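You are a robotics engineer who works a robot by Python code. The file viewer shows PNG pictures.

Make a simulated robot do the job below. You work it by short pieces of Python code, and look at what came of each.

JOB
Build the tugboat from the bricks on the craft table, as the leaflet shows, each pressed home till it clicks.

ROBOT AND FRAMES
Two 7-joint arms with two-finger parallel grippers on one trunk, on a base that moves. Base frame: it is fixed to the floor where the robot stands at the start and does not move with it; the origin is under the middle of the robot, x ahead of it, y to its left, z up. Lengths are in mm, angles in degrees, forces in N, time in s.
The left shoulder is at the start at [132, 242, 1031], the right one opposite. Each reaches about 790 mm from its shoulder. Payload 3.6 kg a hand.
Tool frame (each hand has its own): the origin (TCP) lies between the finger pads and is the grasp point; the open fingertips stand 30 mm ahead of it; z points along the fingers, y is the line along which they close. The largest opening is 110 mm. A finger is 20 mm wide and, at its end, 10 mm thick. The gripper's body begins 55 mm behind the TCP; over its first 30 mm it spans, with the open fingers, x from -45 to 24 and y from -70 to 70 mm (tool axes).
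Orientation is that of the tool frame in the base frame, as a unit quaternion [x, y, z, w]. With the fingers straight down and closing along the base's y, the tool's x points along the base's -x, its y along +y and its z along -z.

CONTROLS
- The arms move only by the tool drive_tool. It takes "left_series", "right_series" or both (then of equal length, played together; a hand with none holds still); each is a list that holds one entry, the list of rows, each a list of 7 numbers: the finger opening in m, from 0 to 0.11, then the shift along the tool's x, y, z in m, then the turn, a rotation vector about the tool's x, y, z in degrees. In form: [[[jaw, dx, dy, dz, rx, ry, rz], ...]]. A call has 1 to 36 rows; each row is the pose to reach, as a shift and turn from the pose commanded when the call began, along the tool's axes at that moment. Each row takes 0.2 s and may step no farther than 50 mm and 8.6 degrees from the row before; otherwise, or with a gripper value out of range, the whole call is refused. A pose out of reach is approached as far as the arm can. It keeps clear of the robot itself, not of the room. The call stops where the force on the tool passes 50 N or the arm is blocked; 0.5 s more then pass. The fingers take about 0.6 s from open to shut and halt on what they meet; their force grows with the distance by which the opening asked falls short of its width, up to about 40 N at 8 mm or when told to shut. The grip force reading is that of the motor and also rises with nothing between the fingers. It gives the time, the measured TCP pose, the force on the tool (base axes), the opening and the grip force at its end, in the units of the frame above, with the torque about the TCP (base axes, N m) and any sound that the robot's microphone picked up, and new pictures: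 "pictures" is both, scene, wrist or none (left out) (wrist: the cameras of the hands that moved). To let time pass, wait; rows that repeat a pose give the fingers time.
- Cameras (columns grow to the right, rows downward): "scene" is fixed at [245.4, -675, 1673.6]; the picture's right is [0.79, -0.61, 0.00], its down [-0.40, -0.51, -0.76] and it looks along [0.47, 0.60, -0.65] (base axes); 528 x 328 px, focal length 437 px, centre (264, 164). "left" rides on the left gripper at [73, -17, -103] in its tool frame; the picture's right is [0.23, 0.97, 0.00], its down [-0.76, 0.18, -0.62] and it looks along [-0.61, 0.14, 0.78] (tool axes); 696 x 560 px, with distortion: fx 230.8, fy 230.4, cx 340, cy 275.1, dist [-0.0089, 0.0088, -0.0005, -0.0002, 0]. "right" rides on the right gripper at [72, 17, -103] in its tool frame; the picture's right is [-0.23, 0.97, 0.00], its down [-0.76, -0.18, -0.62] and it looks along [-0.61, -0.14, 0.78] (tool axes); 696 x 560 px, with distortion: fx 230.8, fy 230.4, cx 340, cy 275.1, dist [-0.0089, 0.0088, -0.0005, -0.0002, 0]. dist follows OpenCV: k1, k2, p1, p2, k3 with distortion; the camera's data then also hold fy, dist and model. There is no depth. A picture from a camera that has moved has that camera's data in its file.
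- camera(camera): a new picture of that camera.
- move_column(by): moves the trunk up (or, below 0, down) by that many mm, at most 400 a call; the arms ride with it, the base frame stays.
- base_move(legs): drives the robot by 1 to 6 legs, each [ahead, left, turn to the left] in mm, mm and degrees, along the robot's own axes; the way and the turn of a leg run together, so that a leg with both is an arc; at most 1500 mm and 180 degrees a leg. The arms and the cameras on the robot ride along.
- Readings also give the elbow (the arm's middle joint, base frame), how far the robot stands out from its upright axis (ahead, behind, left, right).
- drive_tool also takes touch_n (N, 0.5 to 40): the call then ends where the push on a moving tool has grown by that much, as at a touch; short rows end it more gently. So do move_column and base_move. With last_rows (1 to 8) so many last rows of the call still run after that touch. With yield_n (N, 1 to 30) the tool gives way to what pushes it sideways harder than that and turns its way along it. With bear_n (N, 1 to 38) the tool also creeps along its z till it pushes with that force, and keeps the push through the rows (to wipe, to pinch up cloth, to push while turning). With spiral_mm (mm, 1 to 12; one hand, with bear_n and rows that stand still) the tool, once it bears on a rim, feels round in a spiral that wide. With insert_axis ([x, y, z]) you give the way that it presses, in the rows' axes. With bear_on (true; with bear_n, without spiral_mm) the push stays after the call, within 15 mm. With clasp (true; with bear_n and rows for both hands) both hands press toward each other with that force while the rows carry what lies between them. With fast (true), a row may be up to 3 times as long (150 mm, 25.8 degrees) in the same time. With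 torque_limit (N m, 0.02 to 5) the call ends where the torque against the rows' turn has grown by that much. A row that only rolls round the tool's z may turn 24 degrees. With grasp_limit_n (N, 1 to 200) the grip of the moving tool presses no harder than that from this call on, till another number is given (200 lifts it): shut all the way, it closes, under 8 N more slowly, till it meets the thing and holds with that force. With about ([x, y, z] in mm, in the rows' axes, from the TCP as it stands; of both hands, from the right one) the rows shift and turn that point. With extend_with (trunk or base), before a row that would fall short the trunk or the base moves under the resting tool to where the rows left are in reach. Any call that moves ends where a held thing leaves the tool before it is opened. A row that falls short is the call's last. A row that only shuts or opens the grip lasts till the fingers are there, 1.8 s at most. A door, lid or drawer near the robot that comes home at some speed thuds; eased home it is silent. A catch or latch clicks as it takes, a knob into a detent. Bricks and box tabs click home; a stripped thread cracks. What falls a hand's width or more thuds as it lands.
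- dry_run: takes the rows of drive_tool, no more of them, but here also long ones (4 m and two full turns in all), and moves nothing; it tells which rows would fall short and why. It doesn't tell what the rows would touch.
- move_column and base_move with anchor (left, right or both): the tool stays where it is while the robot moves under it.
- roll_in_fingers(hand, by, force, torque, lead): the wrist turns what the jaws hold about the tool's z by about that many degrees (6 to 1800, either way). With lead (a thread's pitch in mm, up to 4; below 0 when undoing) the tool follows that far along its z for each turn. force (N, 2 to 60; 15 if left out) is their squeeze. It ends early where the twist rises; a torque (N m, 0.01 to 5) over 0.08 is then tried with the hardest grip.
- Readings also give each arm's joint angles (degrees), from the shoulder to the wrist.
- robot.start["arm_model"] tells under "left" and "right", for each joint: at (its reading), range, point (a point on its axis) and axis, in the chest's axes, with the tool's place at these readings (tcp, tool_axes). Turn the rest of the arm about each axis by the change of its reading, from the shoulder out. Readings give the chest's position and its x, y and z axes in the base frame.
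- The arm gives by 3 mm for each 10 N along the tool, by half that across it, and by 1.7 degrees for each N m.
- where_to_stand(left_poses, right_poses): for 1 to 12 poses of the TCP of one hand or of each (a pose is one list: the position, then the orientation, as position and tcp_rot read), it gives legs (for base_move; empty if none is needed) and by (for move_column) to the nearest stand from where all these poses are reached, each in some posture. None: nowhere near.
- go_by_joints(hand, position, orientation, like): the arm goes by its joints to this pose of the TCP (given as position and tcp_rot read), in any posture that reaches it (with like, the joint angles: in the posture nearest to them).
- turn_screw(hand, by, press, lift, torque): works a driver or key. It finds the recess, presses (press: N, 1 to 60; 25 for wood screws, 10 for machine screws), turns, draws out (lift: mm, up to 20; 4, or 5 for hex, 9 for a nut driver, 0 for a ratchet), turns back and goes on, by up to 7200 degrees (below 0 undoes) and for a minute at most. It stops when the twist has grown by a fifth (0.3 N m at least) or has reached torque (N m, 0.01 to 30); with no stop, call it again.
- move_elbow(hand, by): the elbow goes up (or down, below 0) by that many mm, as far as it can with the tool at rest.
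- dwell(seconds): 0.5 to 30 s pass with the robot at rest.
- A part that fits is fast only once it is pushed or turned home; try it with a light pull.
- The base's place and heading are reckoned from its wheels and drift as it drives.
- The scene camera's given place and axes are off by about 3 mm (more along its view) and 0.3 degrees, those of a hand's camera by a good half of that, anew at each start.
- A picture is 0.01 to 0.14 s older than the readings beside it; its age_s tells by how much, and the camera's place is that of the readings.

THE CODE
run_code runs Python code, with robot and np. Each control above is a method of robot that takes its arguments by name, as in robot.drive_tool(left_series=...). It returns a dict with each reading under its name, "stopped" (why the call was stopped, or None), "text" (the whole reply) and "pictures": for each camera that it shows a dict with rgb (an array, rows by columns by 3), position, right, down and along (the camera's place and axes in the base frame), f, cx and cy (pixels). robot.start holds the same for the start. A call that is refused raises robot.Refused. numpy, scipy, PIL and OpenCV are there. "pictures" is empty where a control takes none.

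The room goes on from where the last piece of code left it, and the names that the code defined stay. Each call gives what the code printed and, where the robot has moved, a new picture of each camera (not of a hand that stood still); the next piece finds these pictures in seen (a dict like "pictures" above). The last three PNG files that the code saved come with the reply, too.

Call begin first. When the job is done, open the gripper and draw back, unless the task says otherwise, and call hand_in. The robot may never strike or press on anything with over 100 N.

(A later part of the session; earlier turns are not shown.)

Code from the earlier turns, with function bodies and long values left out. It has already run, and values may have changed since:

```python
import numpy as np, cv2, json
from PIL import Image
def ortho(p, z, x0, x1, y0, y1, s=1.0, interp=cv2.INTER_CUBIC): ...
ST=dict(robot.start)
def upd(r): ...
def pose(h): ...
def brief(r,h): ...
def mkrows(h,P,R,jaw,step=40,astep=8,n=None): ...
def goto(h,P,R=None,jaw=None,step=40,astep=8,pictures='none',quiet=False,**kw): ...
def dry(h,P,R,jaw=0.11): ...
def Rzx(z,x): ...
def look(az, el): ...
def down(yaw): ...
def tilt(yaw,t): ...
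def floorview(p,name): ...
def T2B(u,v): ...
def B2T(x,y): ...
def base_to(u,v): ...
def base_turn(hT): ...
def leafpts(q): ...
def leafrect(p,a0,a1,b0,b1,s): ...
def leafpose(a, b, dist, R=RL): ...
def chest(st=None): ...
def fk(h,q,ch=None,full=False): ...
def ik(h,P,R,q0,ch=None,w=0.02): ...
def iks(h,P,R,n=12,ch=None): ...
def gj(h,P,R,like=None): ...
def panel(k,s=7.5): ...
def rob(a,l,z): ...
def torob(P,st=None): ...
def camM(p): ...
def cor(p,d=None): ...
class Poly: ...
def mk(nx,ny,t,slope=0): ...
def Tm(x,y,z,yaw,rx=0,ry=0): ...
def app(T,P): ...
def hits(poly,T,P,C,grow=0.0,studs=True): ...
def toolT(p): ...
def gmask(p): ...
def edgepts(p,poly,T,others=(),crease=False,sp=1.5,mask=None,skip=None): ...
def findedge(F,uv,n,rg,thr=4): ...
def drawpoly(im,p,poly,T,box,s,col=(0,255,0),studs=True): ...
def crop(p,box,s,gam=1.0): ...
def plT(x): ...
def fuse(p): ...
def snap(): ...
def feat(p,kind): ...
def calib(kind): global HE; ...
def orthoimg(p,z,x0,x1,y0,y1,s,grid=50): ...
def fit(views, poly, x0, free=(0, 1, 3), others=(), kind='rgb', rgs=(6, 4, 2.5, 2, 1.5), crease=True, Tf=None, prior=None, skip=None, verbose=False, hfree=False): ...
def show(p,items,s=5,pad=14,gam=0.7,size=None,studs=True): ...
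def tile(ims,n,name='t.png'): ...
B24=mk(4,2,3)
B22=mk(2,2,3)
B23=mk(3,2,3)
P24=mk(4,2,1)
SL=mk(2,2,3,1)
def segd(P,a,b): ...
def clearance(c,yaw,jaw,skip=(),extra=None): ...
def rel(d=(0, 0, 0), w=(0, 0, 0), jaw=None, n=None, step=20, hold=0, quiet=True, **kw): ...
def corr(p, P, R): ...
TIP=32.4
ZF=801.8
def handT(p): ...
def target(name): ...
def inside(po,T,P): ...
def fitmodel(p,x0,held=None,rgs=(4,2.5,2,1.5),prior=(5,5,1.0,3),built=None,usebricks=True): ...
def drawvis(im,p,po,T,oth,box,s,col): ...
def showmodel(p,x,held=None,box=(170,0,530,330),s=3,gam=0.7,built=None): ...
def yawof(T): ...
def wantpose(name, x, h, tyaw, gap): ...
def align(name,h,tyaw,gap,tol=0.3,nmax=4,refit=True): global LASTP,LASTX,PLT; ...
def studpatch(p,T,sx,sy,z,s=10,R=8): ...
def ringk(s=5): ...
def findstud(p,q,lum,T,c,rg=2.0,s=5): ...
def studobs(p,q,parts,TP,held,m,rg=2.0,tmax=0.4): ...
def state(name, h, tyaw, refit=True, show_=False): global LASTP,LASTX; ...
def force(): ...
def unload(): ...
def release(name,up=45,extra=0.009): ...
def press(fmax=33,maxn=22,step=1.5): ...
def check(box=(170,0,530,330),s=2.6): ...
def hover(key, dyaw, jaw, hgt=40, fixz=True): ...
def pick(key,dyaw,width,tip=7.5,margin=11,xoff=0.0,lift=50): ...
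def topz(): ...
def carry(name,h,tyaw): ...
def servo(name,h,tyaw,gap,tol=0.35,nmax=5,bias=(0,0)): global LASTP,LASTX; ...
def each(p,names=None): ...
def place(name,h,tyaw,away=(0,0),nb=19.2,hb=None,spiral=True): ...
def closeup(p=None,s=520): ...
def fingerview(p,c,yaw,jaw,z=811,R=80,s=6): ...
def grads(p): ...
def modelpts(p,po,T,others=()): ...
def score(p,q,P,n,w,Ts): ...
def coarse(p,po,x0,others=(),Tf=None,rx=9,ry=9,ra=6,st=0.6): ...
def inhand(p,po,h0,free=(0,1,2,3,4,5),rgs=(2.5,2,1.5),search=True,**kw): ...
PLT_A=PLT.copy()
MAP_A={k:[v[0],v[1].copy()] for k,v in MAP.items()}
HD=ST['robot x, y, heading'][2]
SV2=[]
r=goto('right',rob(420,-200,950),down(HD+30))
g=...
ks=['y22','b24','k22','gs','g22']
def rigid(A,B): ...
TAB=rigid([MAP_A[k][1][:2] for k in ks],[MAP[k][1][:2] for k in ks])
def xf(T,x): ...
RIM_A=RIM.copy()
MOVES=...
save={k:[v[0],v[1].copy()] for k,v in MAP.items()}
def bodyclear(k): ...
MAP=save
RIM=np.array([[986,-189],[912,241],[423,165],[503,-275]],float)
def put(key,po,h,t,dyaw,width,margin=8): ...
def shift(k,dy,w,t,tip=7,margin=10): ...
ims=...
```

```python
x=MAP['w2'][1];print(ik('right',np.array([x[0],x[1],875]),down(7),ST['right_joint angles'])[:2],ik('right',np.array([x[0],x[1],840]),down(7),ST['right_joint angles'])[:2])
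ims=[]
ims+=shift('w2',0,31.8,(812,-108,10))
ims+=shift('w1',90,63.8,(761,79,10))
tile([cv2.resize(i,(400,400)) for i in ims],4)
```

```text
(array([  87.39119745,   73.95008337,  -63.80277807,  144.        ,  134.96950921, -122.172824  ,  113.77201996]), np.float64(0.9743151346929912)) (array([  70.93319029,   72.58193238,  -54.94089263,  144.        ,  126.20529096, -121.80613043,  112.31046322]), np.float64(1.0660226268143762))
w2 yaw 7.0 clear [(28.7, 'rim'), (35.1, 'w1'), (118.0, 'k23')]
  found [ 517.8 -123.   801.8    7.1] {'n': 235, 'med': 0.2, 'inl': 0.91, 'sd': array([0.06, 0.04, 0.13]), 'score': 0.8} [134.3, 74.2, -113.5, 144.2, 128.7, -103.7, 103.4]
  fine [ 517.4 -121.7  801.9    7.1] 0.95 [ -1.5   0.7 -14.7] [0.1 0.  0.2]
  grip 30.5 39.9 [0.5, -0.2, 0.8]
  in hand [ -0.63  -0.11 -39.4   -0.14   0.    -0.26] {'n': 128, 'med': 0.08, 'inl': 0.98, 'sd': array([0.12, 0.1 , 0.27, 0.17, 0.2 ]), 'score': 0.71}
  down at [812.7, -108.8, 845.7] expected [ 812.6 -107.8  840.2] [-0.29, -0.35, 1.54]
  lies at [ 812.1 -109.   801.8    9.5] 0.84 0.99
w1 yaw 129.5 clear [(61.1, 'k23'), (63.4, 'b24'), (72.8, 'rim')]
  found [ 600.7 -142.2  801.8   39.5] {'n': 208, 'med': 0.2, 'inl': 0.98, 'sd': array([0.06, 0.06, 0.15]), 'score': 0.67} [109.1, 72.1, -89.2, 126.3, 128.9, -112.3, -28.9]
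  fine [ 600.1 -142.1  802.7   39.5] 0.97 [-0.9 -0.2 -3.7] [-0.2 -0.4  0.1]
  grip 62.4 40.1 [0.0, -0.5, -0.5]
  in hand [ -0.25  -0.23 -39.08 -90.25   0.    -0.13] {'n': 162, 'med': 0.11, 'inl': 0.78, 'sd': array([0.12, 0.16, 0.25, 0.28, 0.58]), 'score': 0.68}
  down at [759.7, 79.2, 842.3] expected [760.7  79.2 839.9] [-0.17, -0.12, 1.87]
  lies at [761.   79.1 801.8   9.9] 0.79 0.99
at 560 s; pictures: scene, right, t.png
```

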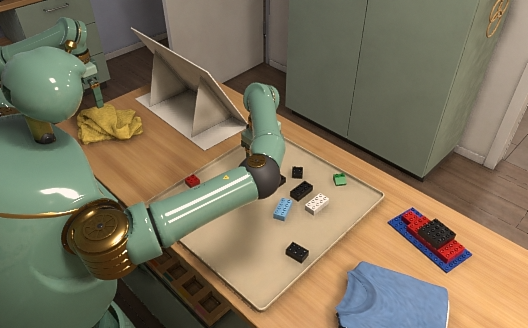

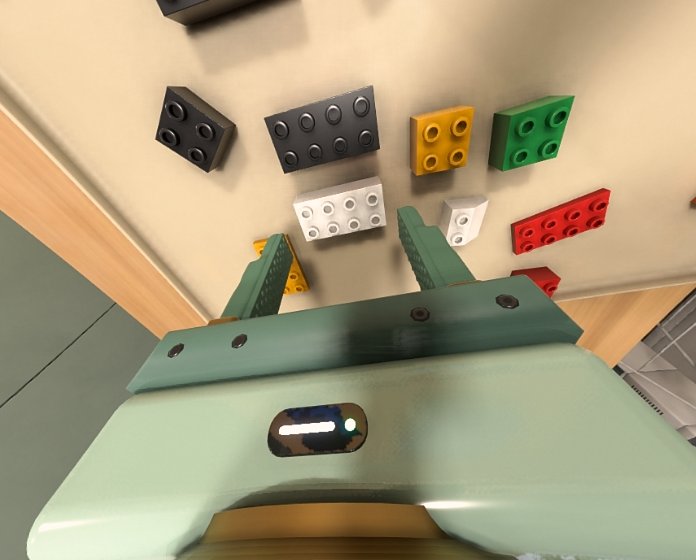

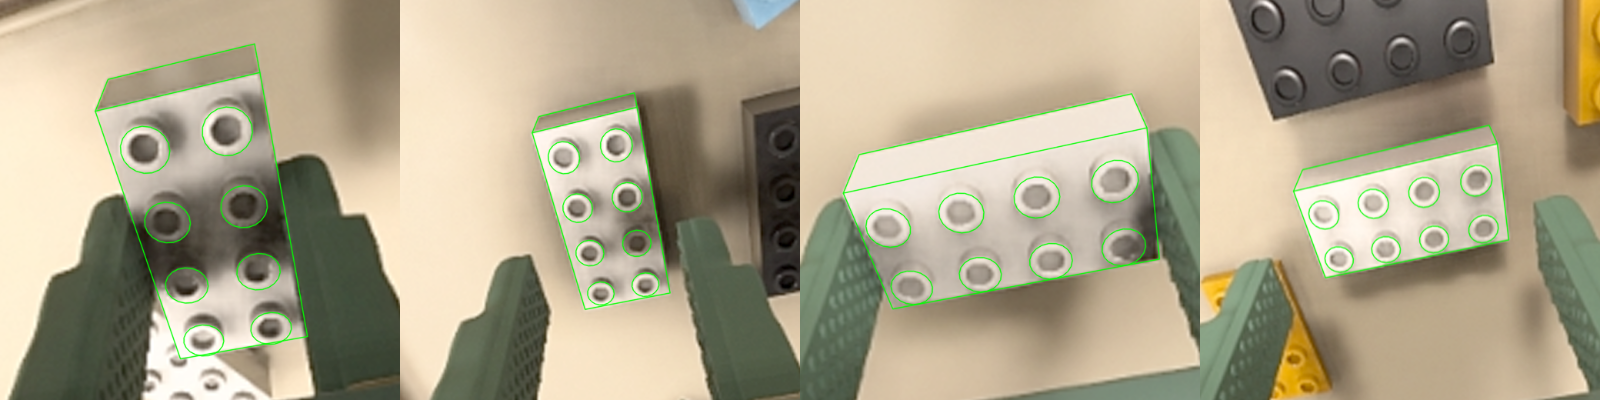

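```python
def floortouch(maxn=12,step=0.8):
    F0=force()[2]
    for i in range(maxn):
        r=rel([0,0,-step],hold=2);F=r['right_mean force'][2]-F0
        if F>2.5: return F
    raise RuntimeError('no floor')
def pickplate(key,dyaw,width,tip=1.3,margin=11,lift=50):
    po=MAP[key][0];p,x1,inf=hover(key,dyaw,(width+margin)/1000)
    im0=show(p,[(po,Tm(*x1[:4]))],size=520,pad=25)
    if inf['inl']<0.6: tile([im0],1);raise RuntimeError('poor brick fit')
    d,w=corr(p,[*x1[:2],ZF+TIP+28],down(x1[3]+dyaw));r=rel(d,w)
    r=rel([0,0,-19],touch_n=5)
    if r['stopped']: raise RuntimeError('touched on the way down')
    oth=[(a,Tm(*b)) for k,(a,b) in MAP.items() if k!=key]
    p=snap();xc,sc=coarse(p,po,x1,oth,rx=3,ry=3,ra=1.5);x2,inf=fit([p],po,xc,(0,1,2,3),rgs=(2,1.5,1.5),others=oth,prior=[3,3,0.5,3])
    d,w=corr(p,[*x2[:2],ZF+TIP+4],down(x2[3]+dyaw));print('  fine',x2[:4].round(1),inf['inl'],d.round(1),w.round(1))
    if np.abs(d[:2]).max()>3.5: raise RuntimeError('fine fit disagrees')
    r=rel(d,w);F=floortouch();z0=ST['right_position'][2]
    p=snap();hz,inf=fit([p],po,[0,0,-TIP,(-dyaw+180)%360-180],(0,1,2,3),Tf=handT,rgs=(3,2,1.5));print('  floor at',z0,F,'plate seen',hz[:4].round(2))
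    r=rel([0,0,F*0.33+tip],hold=2);print('  raised',r['right_position'],r['right_mean force'])
    r=rel(jaw=(width-12)/1000,hold=3);print('  grip',r['right_gripper_width'],r['right_gripper_force'],r['right_contact_force'])
    r=rel([0,0,lift],step=15)
    p=snap();h,inf=inhand(p,po,[0,0,-TIP-tip,(-dyaw+180)%360-180],(0,1,2,3,5));print('  in hand',h[:6].round(2),inf)
    del MAP[key]
    return h[:6],[im0,show(p,[(po,handT(p)@Tm(*h[:6]))],size=520,pad=15)]
def put(key,po,h,t,dyaw,width,margin=8):
    yaw=t[2]+dyaw;Tt=Tm(t[0],t[1],ZF,yaw);P=Tt[:3,3]-Tt[:3,:3]@np.array([h[0],h[1],h[2]-0.5])
    r=goto('right',P+[0,0,50],down(yaw),quiet=True)
    if r['stopped'] or np.linalg.norm(pose('right')[0]-P-[0,0,50])>5: raise RuntimeError('not reached '+str(r['right_position']))
    p=snap();d,w=corr(p,P+[0,0,30],down(yaw));rel(d,w)
    r=rel([0,0,-26],touch_n=5)
    if r['stopped']: raise RuntimeError('touched early')
    F=floortouch(step=1.1)
    print('  down at',ST['right_position'],'expected',P.round(1),round(F,1))
    rel([0,0,0.25*F]);rel(jaw=(width+margin)/1000,hold=3);rel([0,0,40],step=12)
    p=snap();oth=[(a,Tm(*b)) for a,b in MAP.values()];xc,sc=coarse(p,po,[t[0],t[1],ZF,t[2]],oth,rx=5,ry=5,ra=3);x,inf=fit([p],po,xc,(0,1,3),rgs=(2,1.5,1.5),others=oth)
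    MAP[key]=[po,x[:4].copy()];print('  lies at',x[:4].round(1),sc,inf['inl'])
    return show(p,[(po,Tm(*x[:4]))],size=520,pad=40)
h,ims=pickplate('rp',90,63.8)
tile(ims,2)
```

```text
rp yaw 114.6 clear [(16.5, 'ws'), (30.1, 'r6'), (46.1, 'os')]
  found [582.6 103.7 801.8  24.5] {'n': 182, 'med': 0.15, 'inl': 0.84, 'sd': array([0.07, 0.06, 0.17]), 'score': 0.82} [114.9, 25.3, -94.8, 111.7, 129.0, -104.2, 13.8]
  fine [583.5 103.8 801.6  24.2] 0.84 [-0.8  0.  -4.3] [-0.2 -0.  -0.6]
  floor at 834.6 6.27 plate seen [  0.67  -0.27 -32.75 -89.8 ]
  raised [582.3, 104.0, 836.4] [-0.05, -0.13, 0.22]
  grip 62.6 39.7 [-0.1, 0.7, 0.5]
  in hand [  1.34  -0.3  -34.11 -89.81   0.    -0.47] {'n': 167, 'med': 0.12, 'inl': 0.98, 'sd': array([0.17, 0.6 , 0.37, 0.31, 0.67]), 'score': 0.82}
at 575 s; pictures: scene, right, t.png
```

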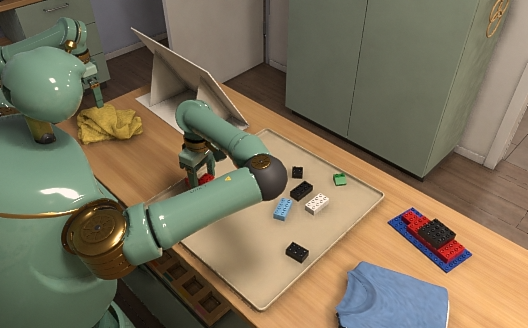

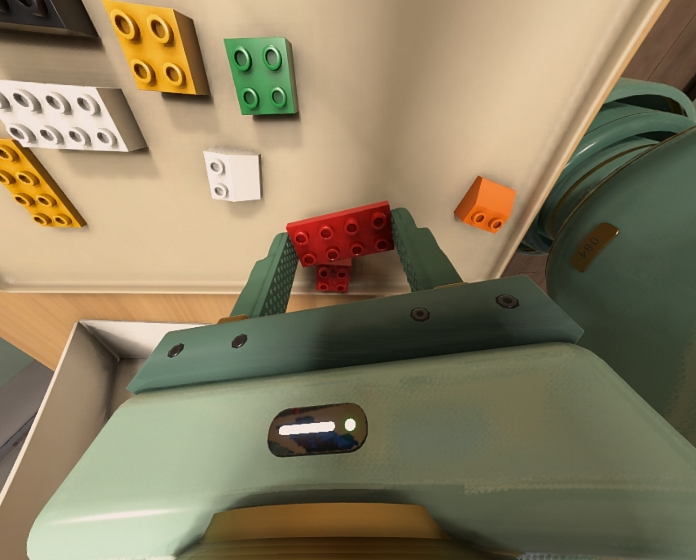

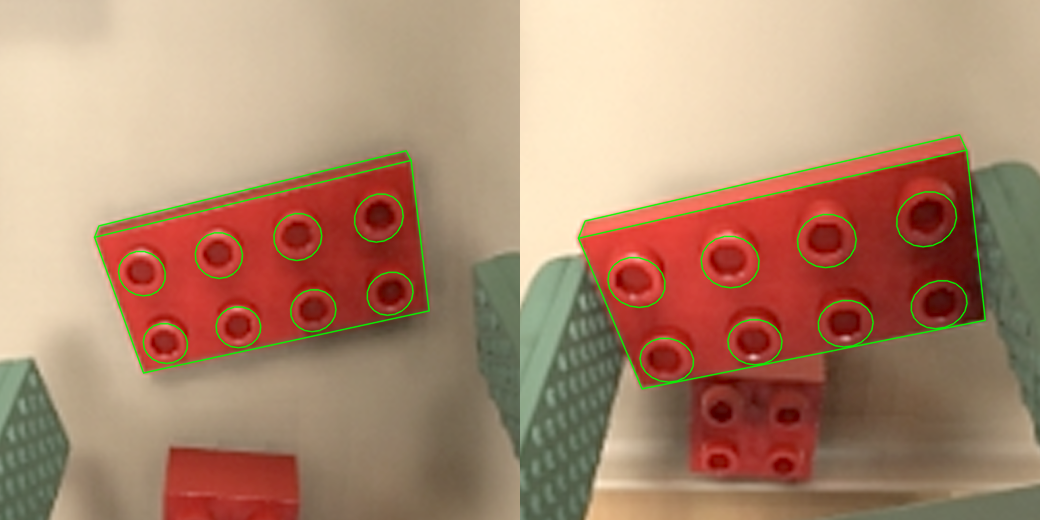

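```python
ims=[put('rp',P24,h,(742,128,10),90,63.8)]
ims+=shift('r6',90,31.8,(733,175,10),tip=8,margin=9)
ims+=shift('k23',180,31.8,(725,-170,-80))
tile([cv2.resize(i,(330,330)) for i in ims],5)
```

```text
down at [742.8, 124.7, 836.5] expected [741.9 126.6 836.4] 3.8
  lies at [743.3 126.  801.8  10.9] 0.87 1.0
r6 yaw 96.1 clear [(9.4, 'rim'), (62.7, 'ws'), (86.0, 'os')]
  found [580.  168.1 801.8   6.3] {'n': 127, 'med': 0.19, 'inl': 0.85, 'sd': array([0.07, 0.08, 0.35]), 'score': 0.81} [118.2, 13.3, -98.5, 101.9, 129.9, -99.0, 31.0]
  fine [579.7 167.9 801.8   6.6] 0.97 [ 0.  -0.5 -2.6] [-0.1  0.1  0.5]
  grip 30.5 40.2 [1.2, -0.4, -0.2]
  in hand [ -0.01  -0.28 -41.05 -90.     0.     0.02] {'n': 94, 'med': 0.3, 'inl': 0.81, 'sd': array([0.2 , 0.15, 0.48, 0.38, 0.62]), 'score': 0.81}
  down at [732.2, 173.9, 843.2] expected [732.7 175.  843.3] 5.0
  lies at [731.9 174.8 801.8  10.1] 0.89 0.85
k23 yaw 107.4 clear [(24.6, 'rim'), (87.3, 'b24'), (108.7, 'w2')]
  found [ 666.5 -204.8  801.8  -72.5] {'n': 192, 'med': 0.15, 'inl': 0.97, 'sd': array([0.05, 0.08, 0.17]), 'score': 0.86} [109.4, 73.1, -89.7, 108.9, 128.3, -112.4, -25.2]
  fine [ 666.4 -205.   801.9  -72.4] 0.84 [-0.3 -0.6 -3.5] [ 0.3 -0.1  0.3]
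  grip 30.2 40.5 [-0.6, 0.0, 0.1]
  in hand [   0.11   -0.3   -39.09 -180.34    0.     -1.49] {'n': 106, 'med': 0.1, 'inl': 1.0, 'sd': array([0.15, 0.1 , 0.3 , 0.2 , 0.22]), 'score': 0.79}
  down at [724.7, -170.8, 841.0] expected [ 724.7 -170.2  841.4] 4.8
  lies at [ 724.8 -169.   801.8  -80.3] 0.87 0.88
at 627 s; pictures: scene, right, t.png
```

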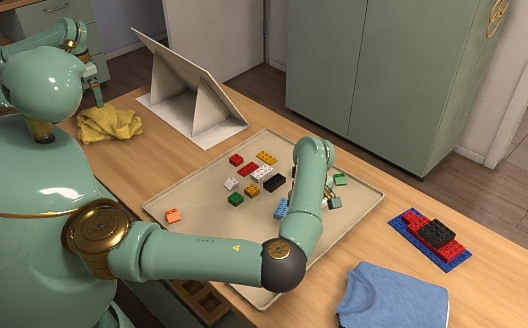

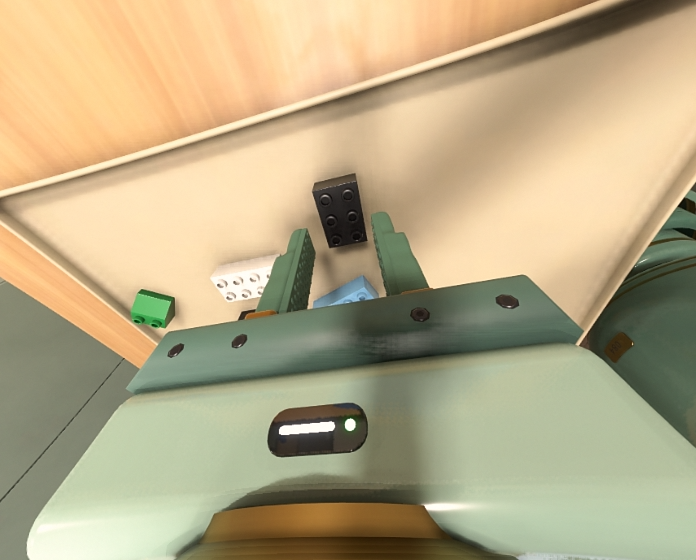

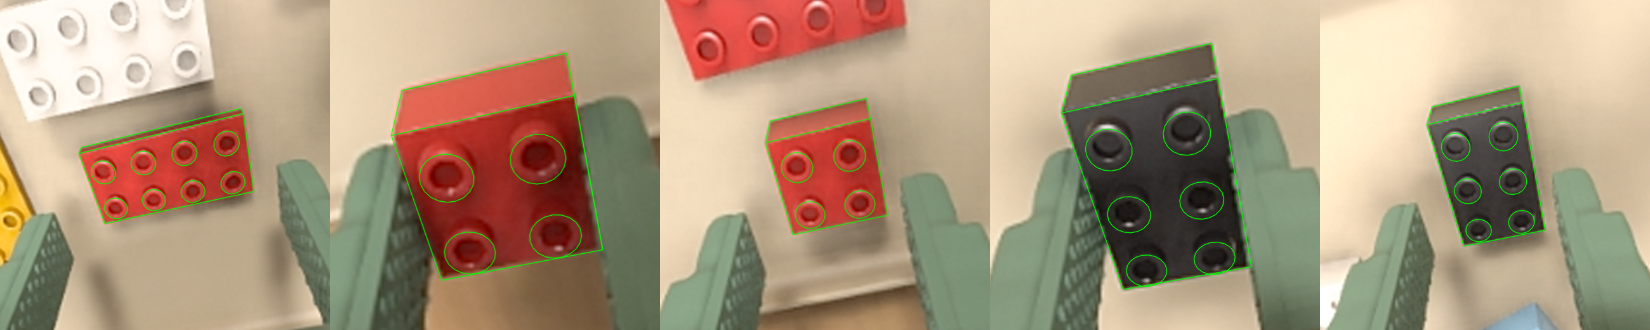

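```python
x=MAP['os'][1]
r=goto('right',[600,0,885],down(85),quiet=True)
print(dry('right',[x[0],x[1],843],down(x[3]+180)))
p,x1,inf=hover('os',180,0.039)
tile([fingerview(p,x1,x1[3]+180,39,R=60),show(p,[(SL,Tm(*x1[:4]))],size=720,pad=30)],2)
```

```text
every row is in reach
os yaw 81.7 clear [(0.9, 'rim'), (125.1, 'g22'), (144.7, 'ws')]
  found [472.4  78.7 801.8 -97.7] {'n': 177, 'med': 0.13, 'inl': 0.85, 'sd': array([0.05, 0.07, 0.29]), 'score': 0.85} [123.4, 25.2, -99.8, 135.3, 126.0, -92.9, 63.5]
at 632 s; pictures: scene, right, t.png
```

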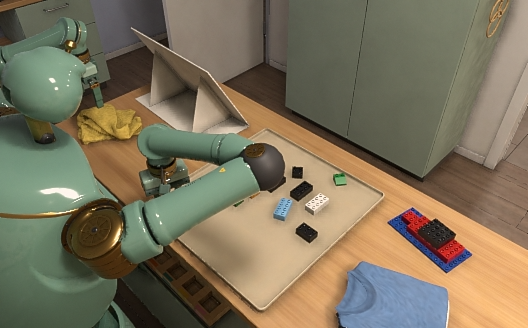

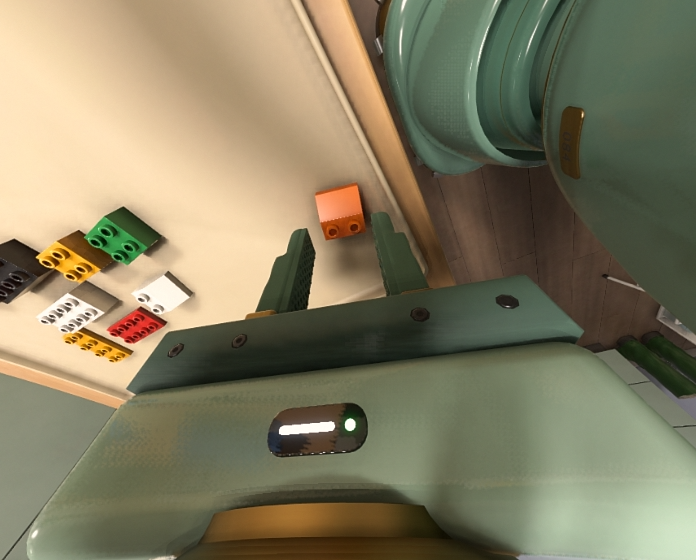

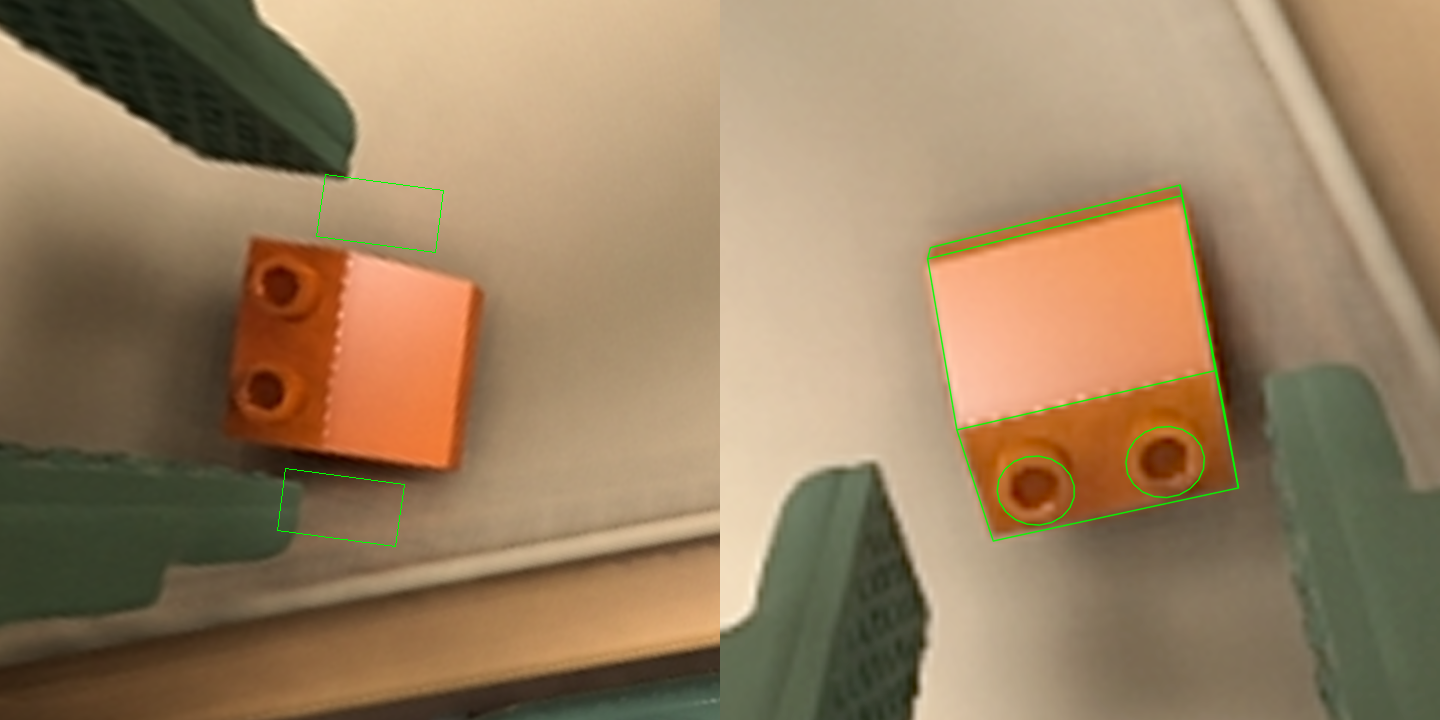

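```python
for LIP in (4.0,5.0,5.8,6.4,7.2):
    S_=mk(2,2,3,1);xx,inf=fit([p],S_,x1,(0,1,3),rgs=(2,1.5,1.5));a,inf2=fit([SV2[1]],S_,MAP['gs'][1],(0,1,3),rgs=(2,1.5,1.5));b,inf3=fit([SV2[2]],S_,MAP['os'][1],(0,1,3),rgs=(3,2,1.5));print(LIP,xx[:4].round(2),inf['med'],inf['inl'],inf2['med'],inf2['inl'],inf3['med'],inf3['inl'])
LIP=6.0;SL=mk(2,2,3,1)
for k in('os','gs','ws'): MAP[k][0]=SL
h,ims=pick('os',180,31.8,tip=8.5,margin=8,xoff=-2)
ims.append(put('os',SL,h,(805,-170,-80),180,31.8))
tile(ims,3)
```

```text
4.0 [472.41  78.67 801.8  -97.67] 0.13 0.85 0.12 0.94 0.25 0.76
5.0 [472.41  78.71 801.8  -97.69] 0.13 0.93 0.11 0.94 0.24 0.89
5.8 [472.39  78.71 801.8  -97.73] 0.12 0.99 0.11 0.96 0.18 0.94
6.4 [472.37  78.65 801.8  -97.76] 0.1 1.0 0.14 0.96 0.12 0.94
7.2 [472.34  78.55 801.8  -97.79] 0.13 1.0 0.18 0.96 0.2 0.93
os yaw 82.3 clear [(1.2, 'rim'), (123.3, 'g22'), (143.4, 'ws')]
  found [472.5  79.2 801.8 -97.6] {'n': 146, 'med': 0.14, 'inl': 1.0, 'sd': array([0.07, 0.06, 0.31]), 'score': 0.84} [123.0, 25.8, -99.6, 135.3, 126.1, -92.8, 62.4]
  fine [471.6  79.4 801.4 -97.9] 0.91 [-0.9 -0.3 -1.8] [ 0.3 -0.2 -0. ]
  grip 30.1 40.0 [0.4, 0.2, 0.4]
  in hand [  -2.67   -0.23  -41.61 -179.97    0.      0.  ] {'n': 125, 'med': 0.14, 'inl': 0.82, 'sd': array([0.17, 0.11, 0.4 , 0.33, 0.51]), 'score': 0.73}
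  down at [804.4, -166.8, 842.9] expected [ 804.3 -167.4  843.9] 3.8
  lies at [ 806.1 -168.9  801.8  -80.1] 0.86 0.99
at 652 s; pictures: scene, right, t.png
```

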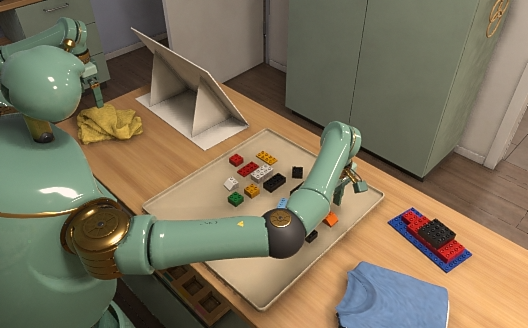

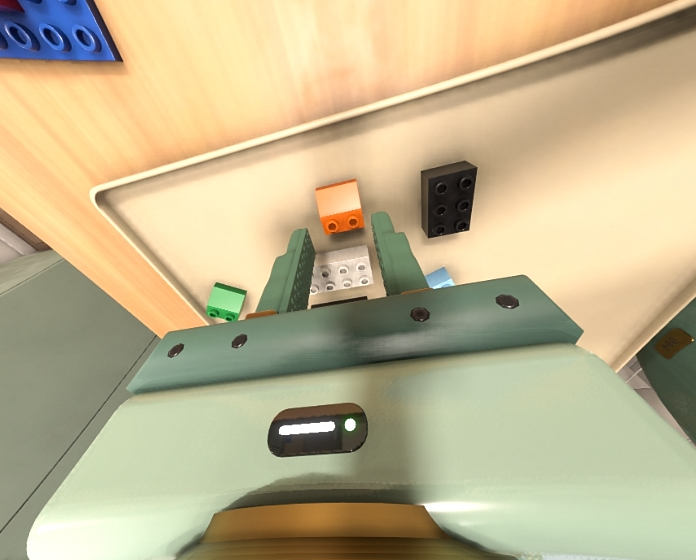

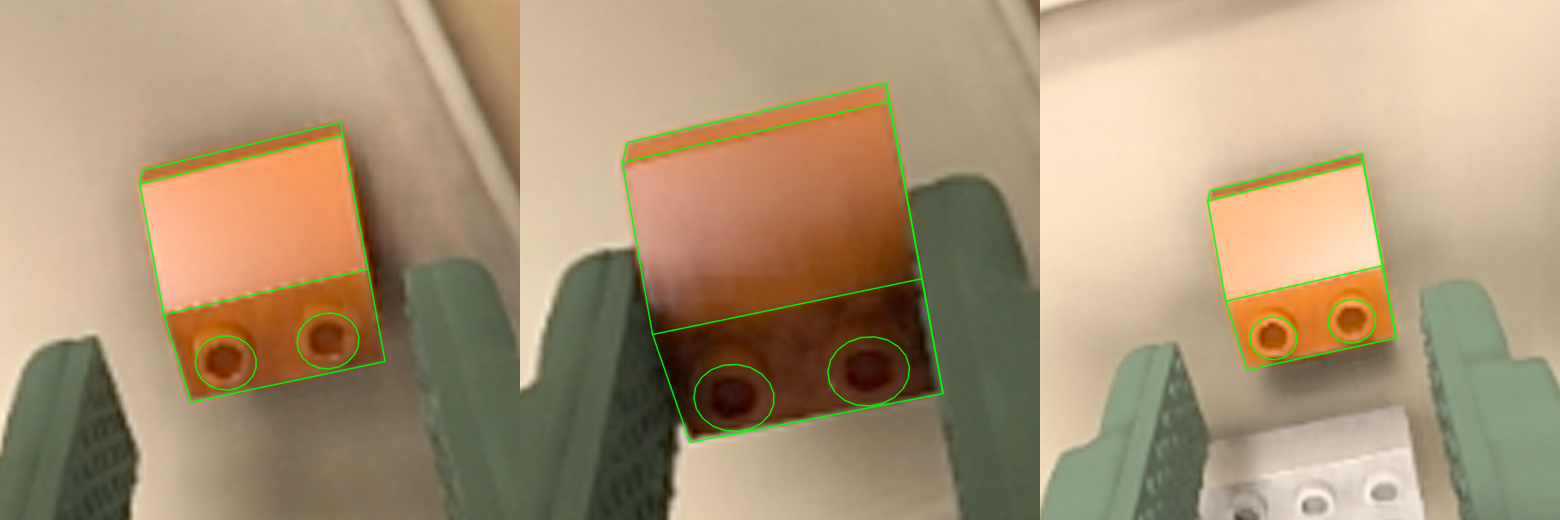

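```python
LIP=6.3;SL=mk(2,2,3,1)
for k in('os','gs','ws'): MAP[k][0]=SL
MAP_B={k:[v[0],v[1].copy()] for k,v in MAP.items()};RIM_B=RIM.copy();PLT_B=xf(TAB,PLT_A)
TH=9.6;ORG=np.zeros(2)
def T2B(u,v):
    c,s=np.cos(np.radians(TH)),np.sin(np.radians(TH)); return ORG+np.array([c*u-s*v,s*u+c*v])
def B2T(x,y):
    c,s=np.cos(np.radians(TH)),np.sin(np.radians(TH)); x,y=np.array([x,y])-ORG; return np.array([c*x+s*y,-s*x+c*y])
ORG=np.array(ST['robot x, y, heading'][:2])-T2B(190,111);print(ORG,'plate in table frame',B2T(*PLT_B[:2]))
r=goto('right',pose('right')[0]+[0,0,50],quiet=True)
r=goto('right',rob(450,-200,980),down(HD+44),jaw=0.11)
r=upd(robot.move_column(by=185));print(r['stopped'],r['left_position'],r['right_position'],r['stands out'])
r=base_to(60,111)
r=base_to(60,-1300)
r=base_to(400,-1380)
r=base_turn(90)
r=base_turn(180)
r=base_to(1200,-1380)
```

```text
[-52.82791616 -48.43162199] plate in table frame [ 959.96327242 -478.38264283]
right t 654.7 pos [594.6, -29.0, 979.3] q [-0.453, 0.892, 0.0, 0.001] F [-0.4, 0.1, 0.3] w 109.6 gf 0.2 stop None
None [449.0, 573.1, 1143.9] [593.5, -27.7, 1165.9] [510.0, 290.0, 605.0, 501.0]
None [-15.5, 73.0, 9.7] [511.0, 300.0, 605.0, 501.0]
None [227.1, -1315.6, 10.4] [510.0, 301.0, 605.0, 500.0]
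None [575.8, -1344.3, 10.9] [509.0, 280.0, 604.0, 501.0]
None [571.4, -1342.8, 98.0] [510.0, 319.0, 605.0, 500.0]
None [577.4, -1343.7, -172.6] [510.0, 321.0, 604.0, 501.0]
None [1351.2, -1207.2, -172.4] [509.0, 310.0, 604.0, 501.0]
at 685 s; pictures: scene, right, left
```

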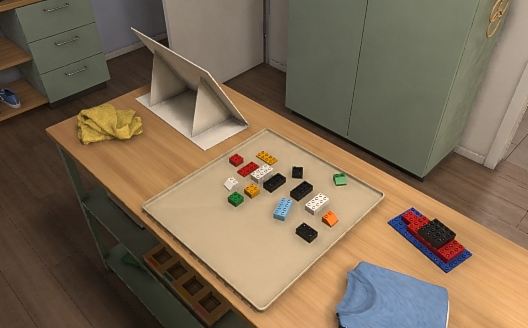

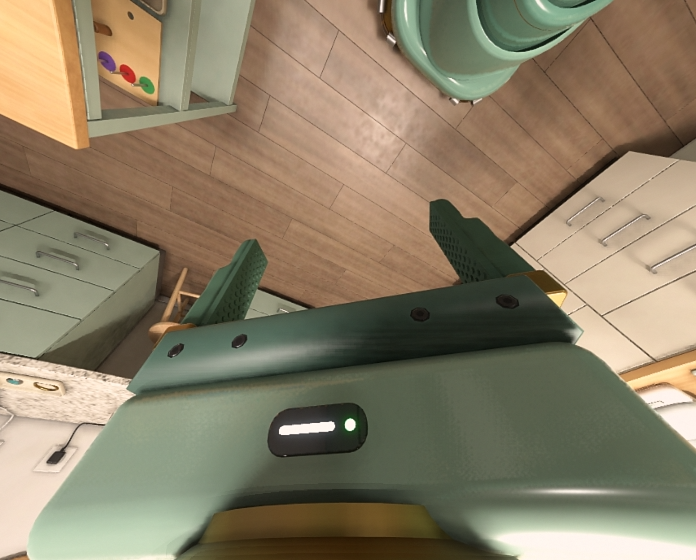

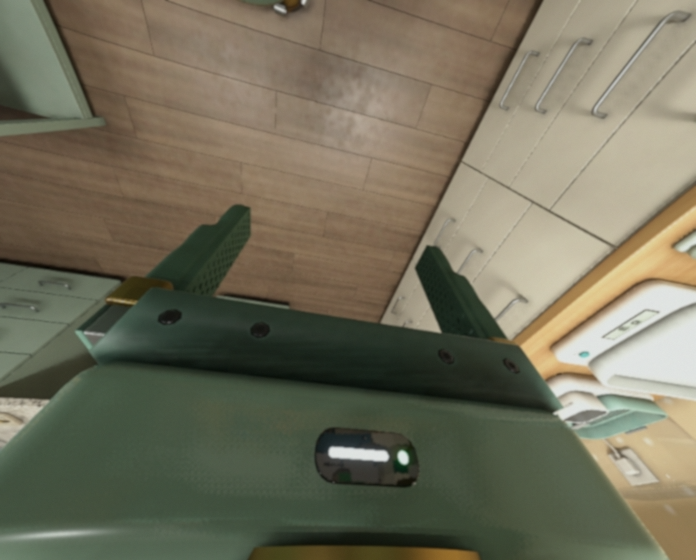

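```python
r=base_to(1470,-1100)
r=base_to(1530,-440)
p=snap();print(ST['robot x, y, heading'])
Image.fromarray(orthoimg(p,797.5,650,1350,-650,250,1.5)).save('o.png')
```

```text
None [1575.7, -889.3, -172.0] [510.0, 322.0, 605.0, 501.0]
None [1527.5, -226.0, -171.8] [510.0, 320.0, 605.0, 500.0]
[1527.5, -226.3, -171.8]
at 693 s; pictures: scene, right, left, o.png
```

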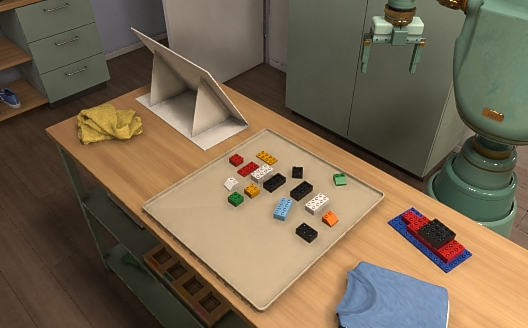

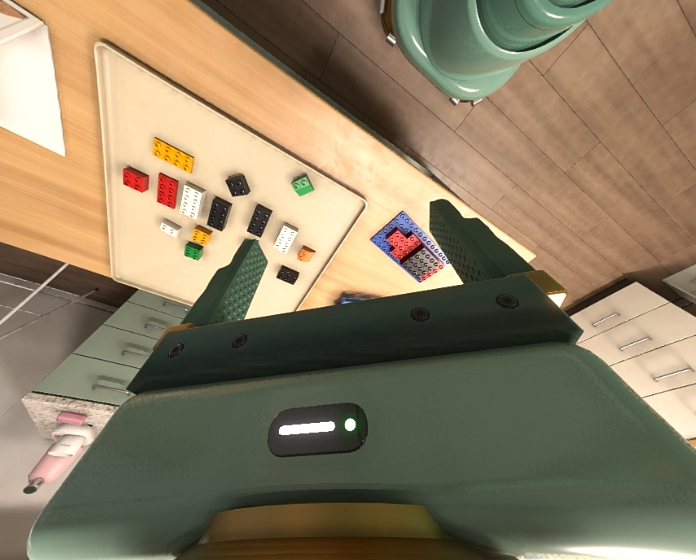

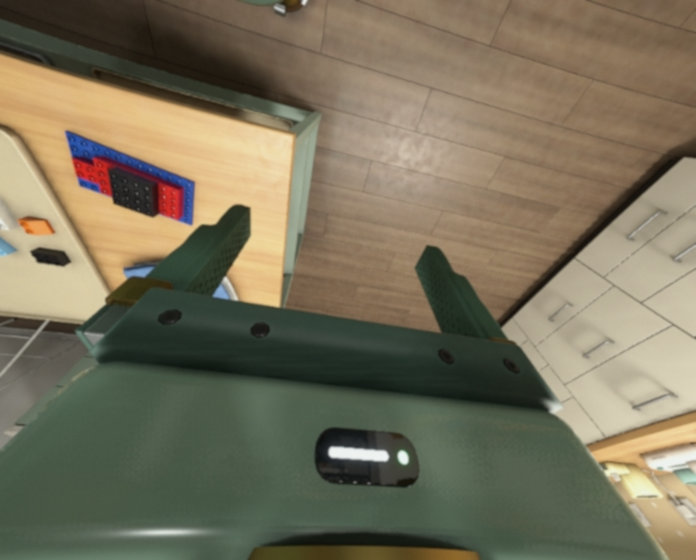

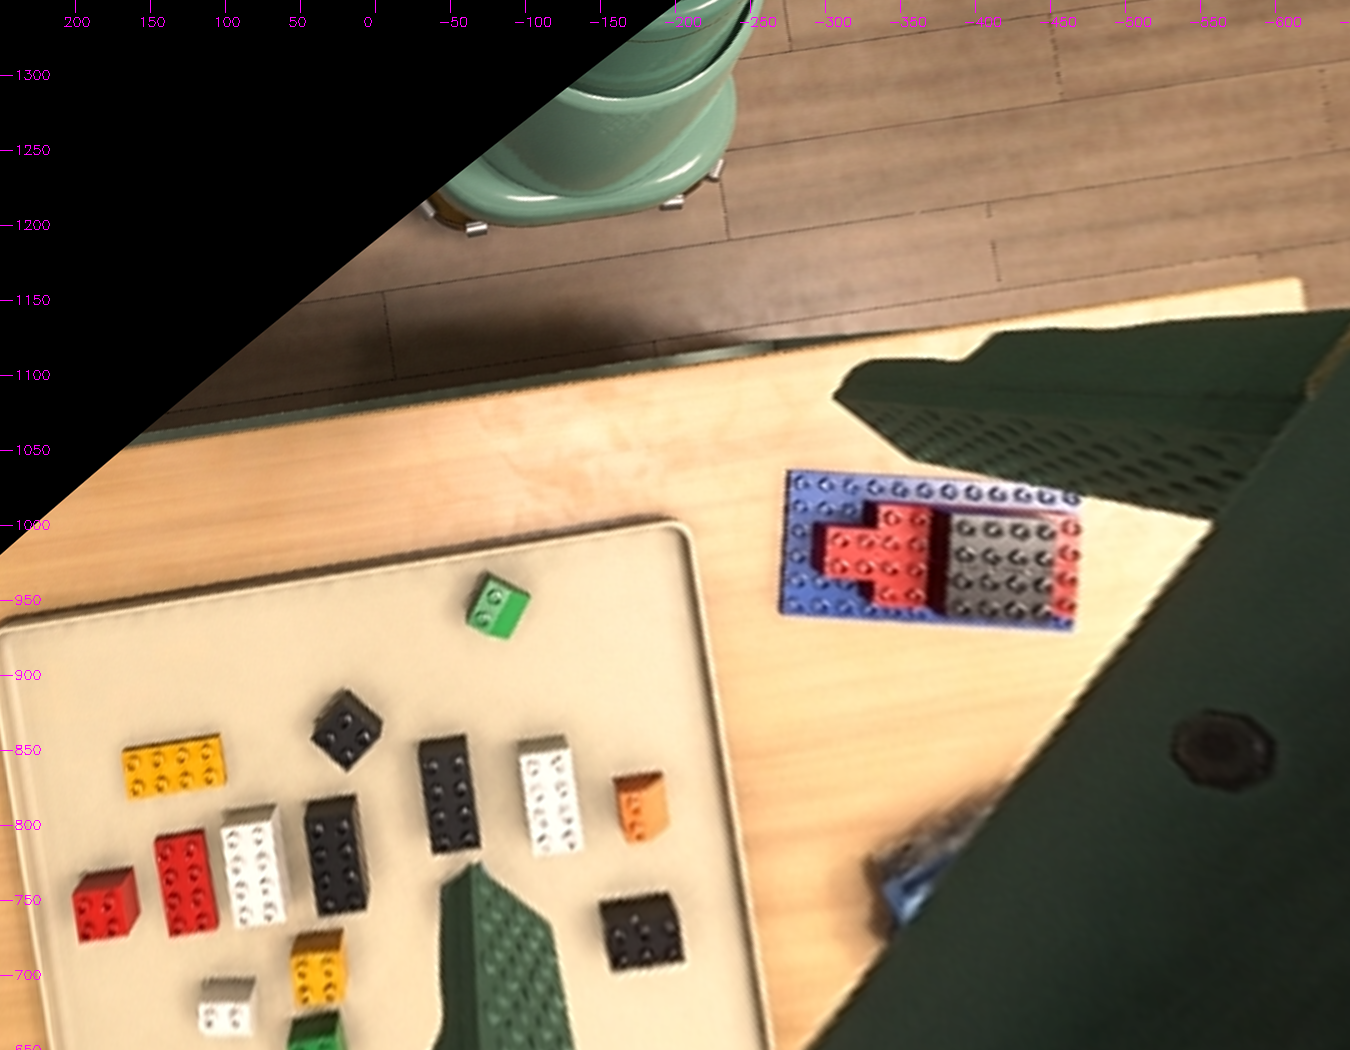

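```python
r=upd(robot.base_move(legs=[[130,-25,0]]));print(r['stopped'],r['robot x, y, heading'])
r=upd(robot.move_column(by=-185));print(r['stopped'],r['left_position'],r['right_position'],r['chest position'])
r=goto('right',[850,-20,965],down(188));SV3=[snap()]
r=goto('right',[984,-368,930],down(267));p=snap()
Image.fromarray(np.hstack([orthoimg(SV3[0],820.5,600,1040,-280,260,1.6),orthoimg(p,803.8,800,1240,-560,-200,1.6)])).save('o.png')
```

```text
None [1394.3, -223.5, -171.7]
None [1051.9, -692.6, 961.2] [921.1, -89.8, 981.4] [1292.5, -236.5, 1053.0]
right t 699.8 pos [848.7, -20.1, 965.8] q [0.997, 0.072, 0.0, 0.002] F [0.7, 0.3, 0.1] w 109.6 gf 0.1 stop None
right t 702.8 pos [983.7, -368.9, 927.6] q [0.725, 0.688, 0.003, -0.004] F [-0.8, -0.5, -0.1] w 109.6 gf 0.0 stop None
at 703 s; pictures: scene, right, left, o.png
```

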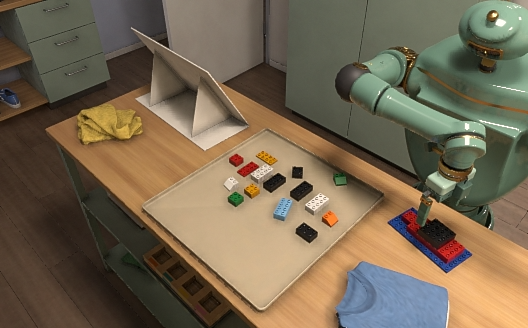

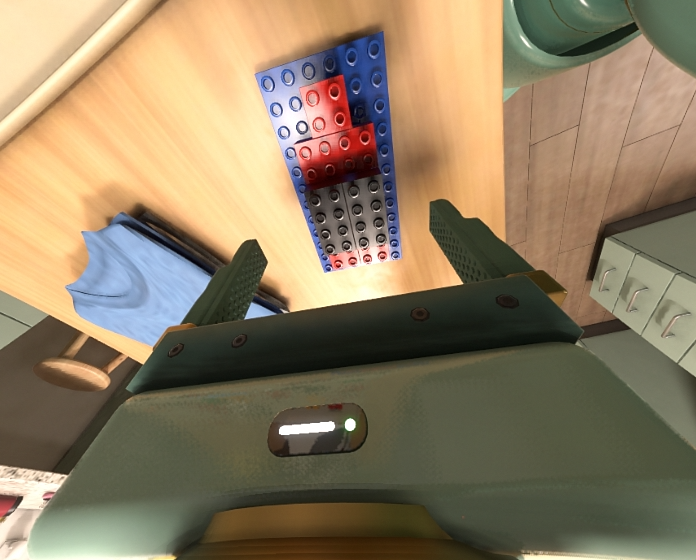

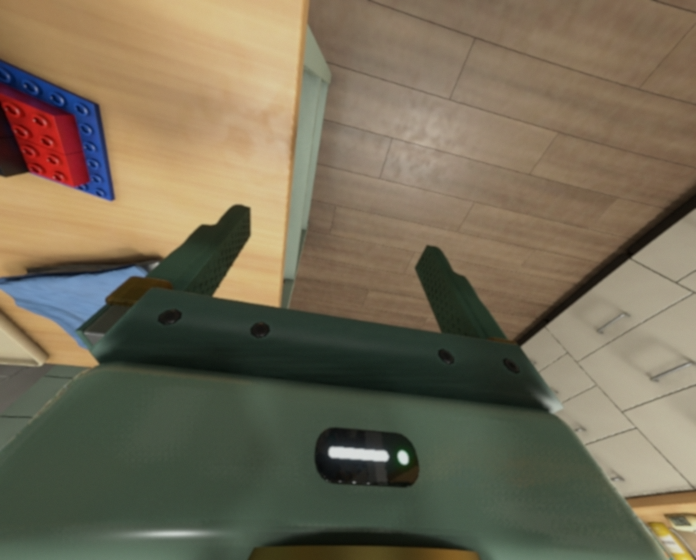

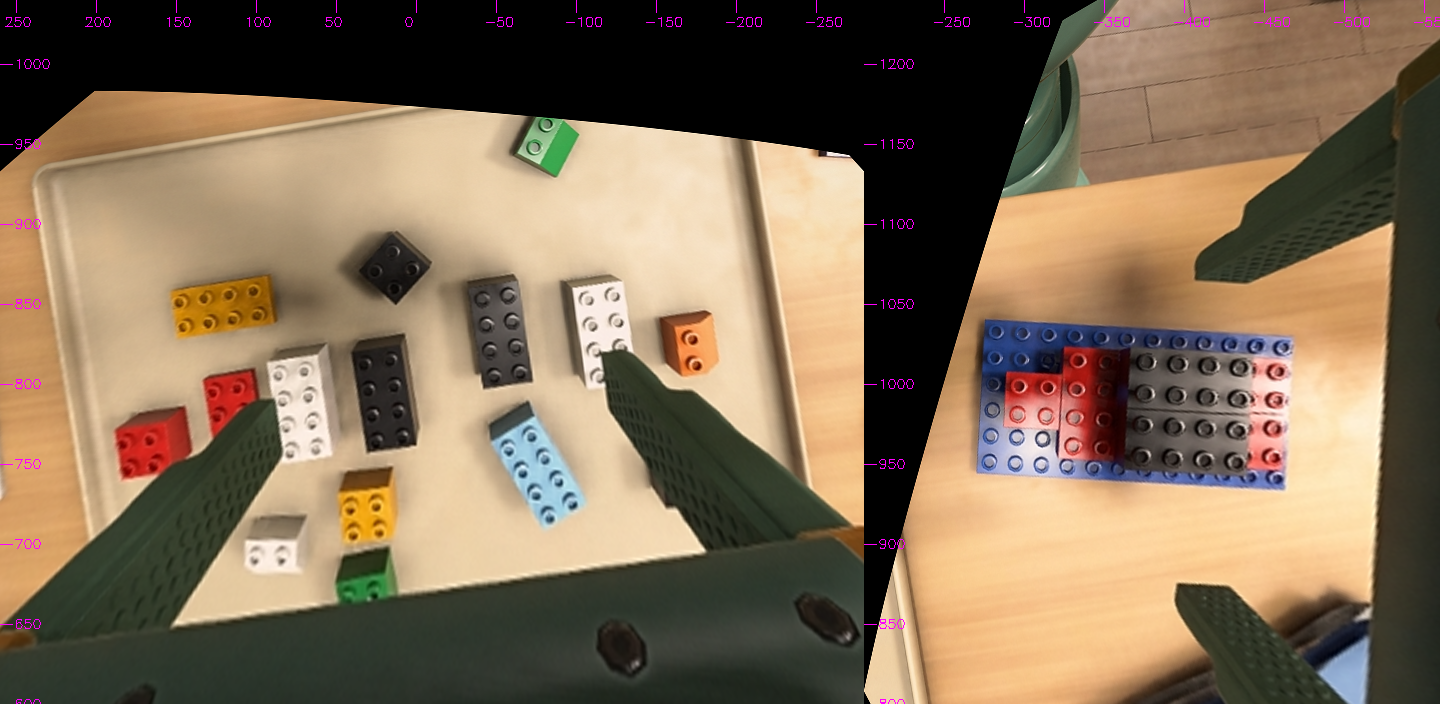

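```python
PLT,inf=fitmodel(p,[987.5,-369.5,797.7,86.8],rgs=(6,4,2.5,2,1.5));print(PLT,inf)
g={'k22':[870,13],'k4':[831,-53],'k3':[789,22],'b24':[745,-78],'y22':[717,31],'yp':[850,123]};C={}
for k,xy in g.items():
    po,xb=MAP_B[k];xc,sc=coarse(SV3[0],po,[*xy,ZF,xb[3]-1.2]);x,inf=fit([SV3[0]],po,xc,(0,1,3),rgs=(2,1.5,1.5));C[k]=x[:4];print(k,x[:4].round(1),sc,inf['inl'])
ks=['k22','k4','k3','b24','y22']
TBC=rigid([MAP_B[k][1][:2] for k in ks],[C[k][:2] for k in ks])
MAP={k:[v[0],xf(TBC,v[1])] for k,v in MAP_B.items()};RIM=RIM_B@TBC[:2,:2].T+TBC[:2,3];print(MAP['yp'][1],xf(TBC,PLT_B));MAP['yp'][1]=C['yp']
PLT[2]=797.7
h,ims=pick('k4',270,63.8,tip=8,margin=10)
tile(ims,2)
```

```text
[ 987.42358085 -368.53986923  798.59285517   86.79466045] {'ns': 31, 'smed': [-0.15, 0.03], 'n': 600, 'npl': 303, 'med': 0.13, 'inl': 0.88, 'sd': array([0.04, 0.03, 0.14, 0.03])}
k22 [872.1  14.1 801.8  48.1] 0.81 1.0
k4 [831.2 -52.5 801.8   8.2] 0.72 0.73
k3 [791.3  20.3 801.8   8.9] 0.83 0.97
b24 [745.2 -76.6 801.8  31.1] 0.72 0.71
y22 [718.5  31.4 801.8   6.3] 0.85 0.91
yp [844.3 128.6 801.8 -81. ] 0.83 0.76
rigid -1.37 [22.3 12.1] res [[-0.1, -0.6], [0.2, 0.7], [-0.3, 0.4], [-0.2, -0.3], [0.4, -0.2]]
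[845.22600617 127.95323754 801.3        -81.16920622] [ 986.85171562 -371.10405737  797.35         86.53251437]
k4 yaw 278.3 clear [(7.4, 'b24'), (26.3, 'k22'), (37.8, 'w2')]
  found [830.5 -52.2 801.8   8.5] {'n': 170, 'med': 0.23, 'inl': 0.78, 'sd': array([0.08, 0.07, 0.19]), 'score': 0.68} [108.2, 50.9, -88.2, 105.7, 128.0, -112.8, 1.7]
  fine [831.  -53.7 802.3   8.4] 0.79 [ 0.9  0.4 -3.4] [ 0.2  0.1 -0.3]
  grip 62.5 39.8 [-1.4, -0.3, 0.3]
  in hand [  0.49  -0.28 -40.59  89.97   0.     0.23] {'n': 169, 'med': 0.09, 'inl': 0.95, 'sd': array([0.14, 0.16, 0.3 , 0.28, 0.6 ]), 'score': 0.84}
at 713 s; pictures: scene, right, t.png
```

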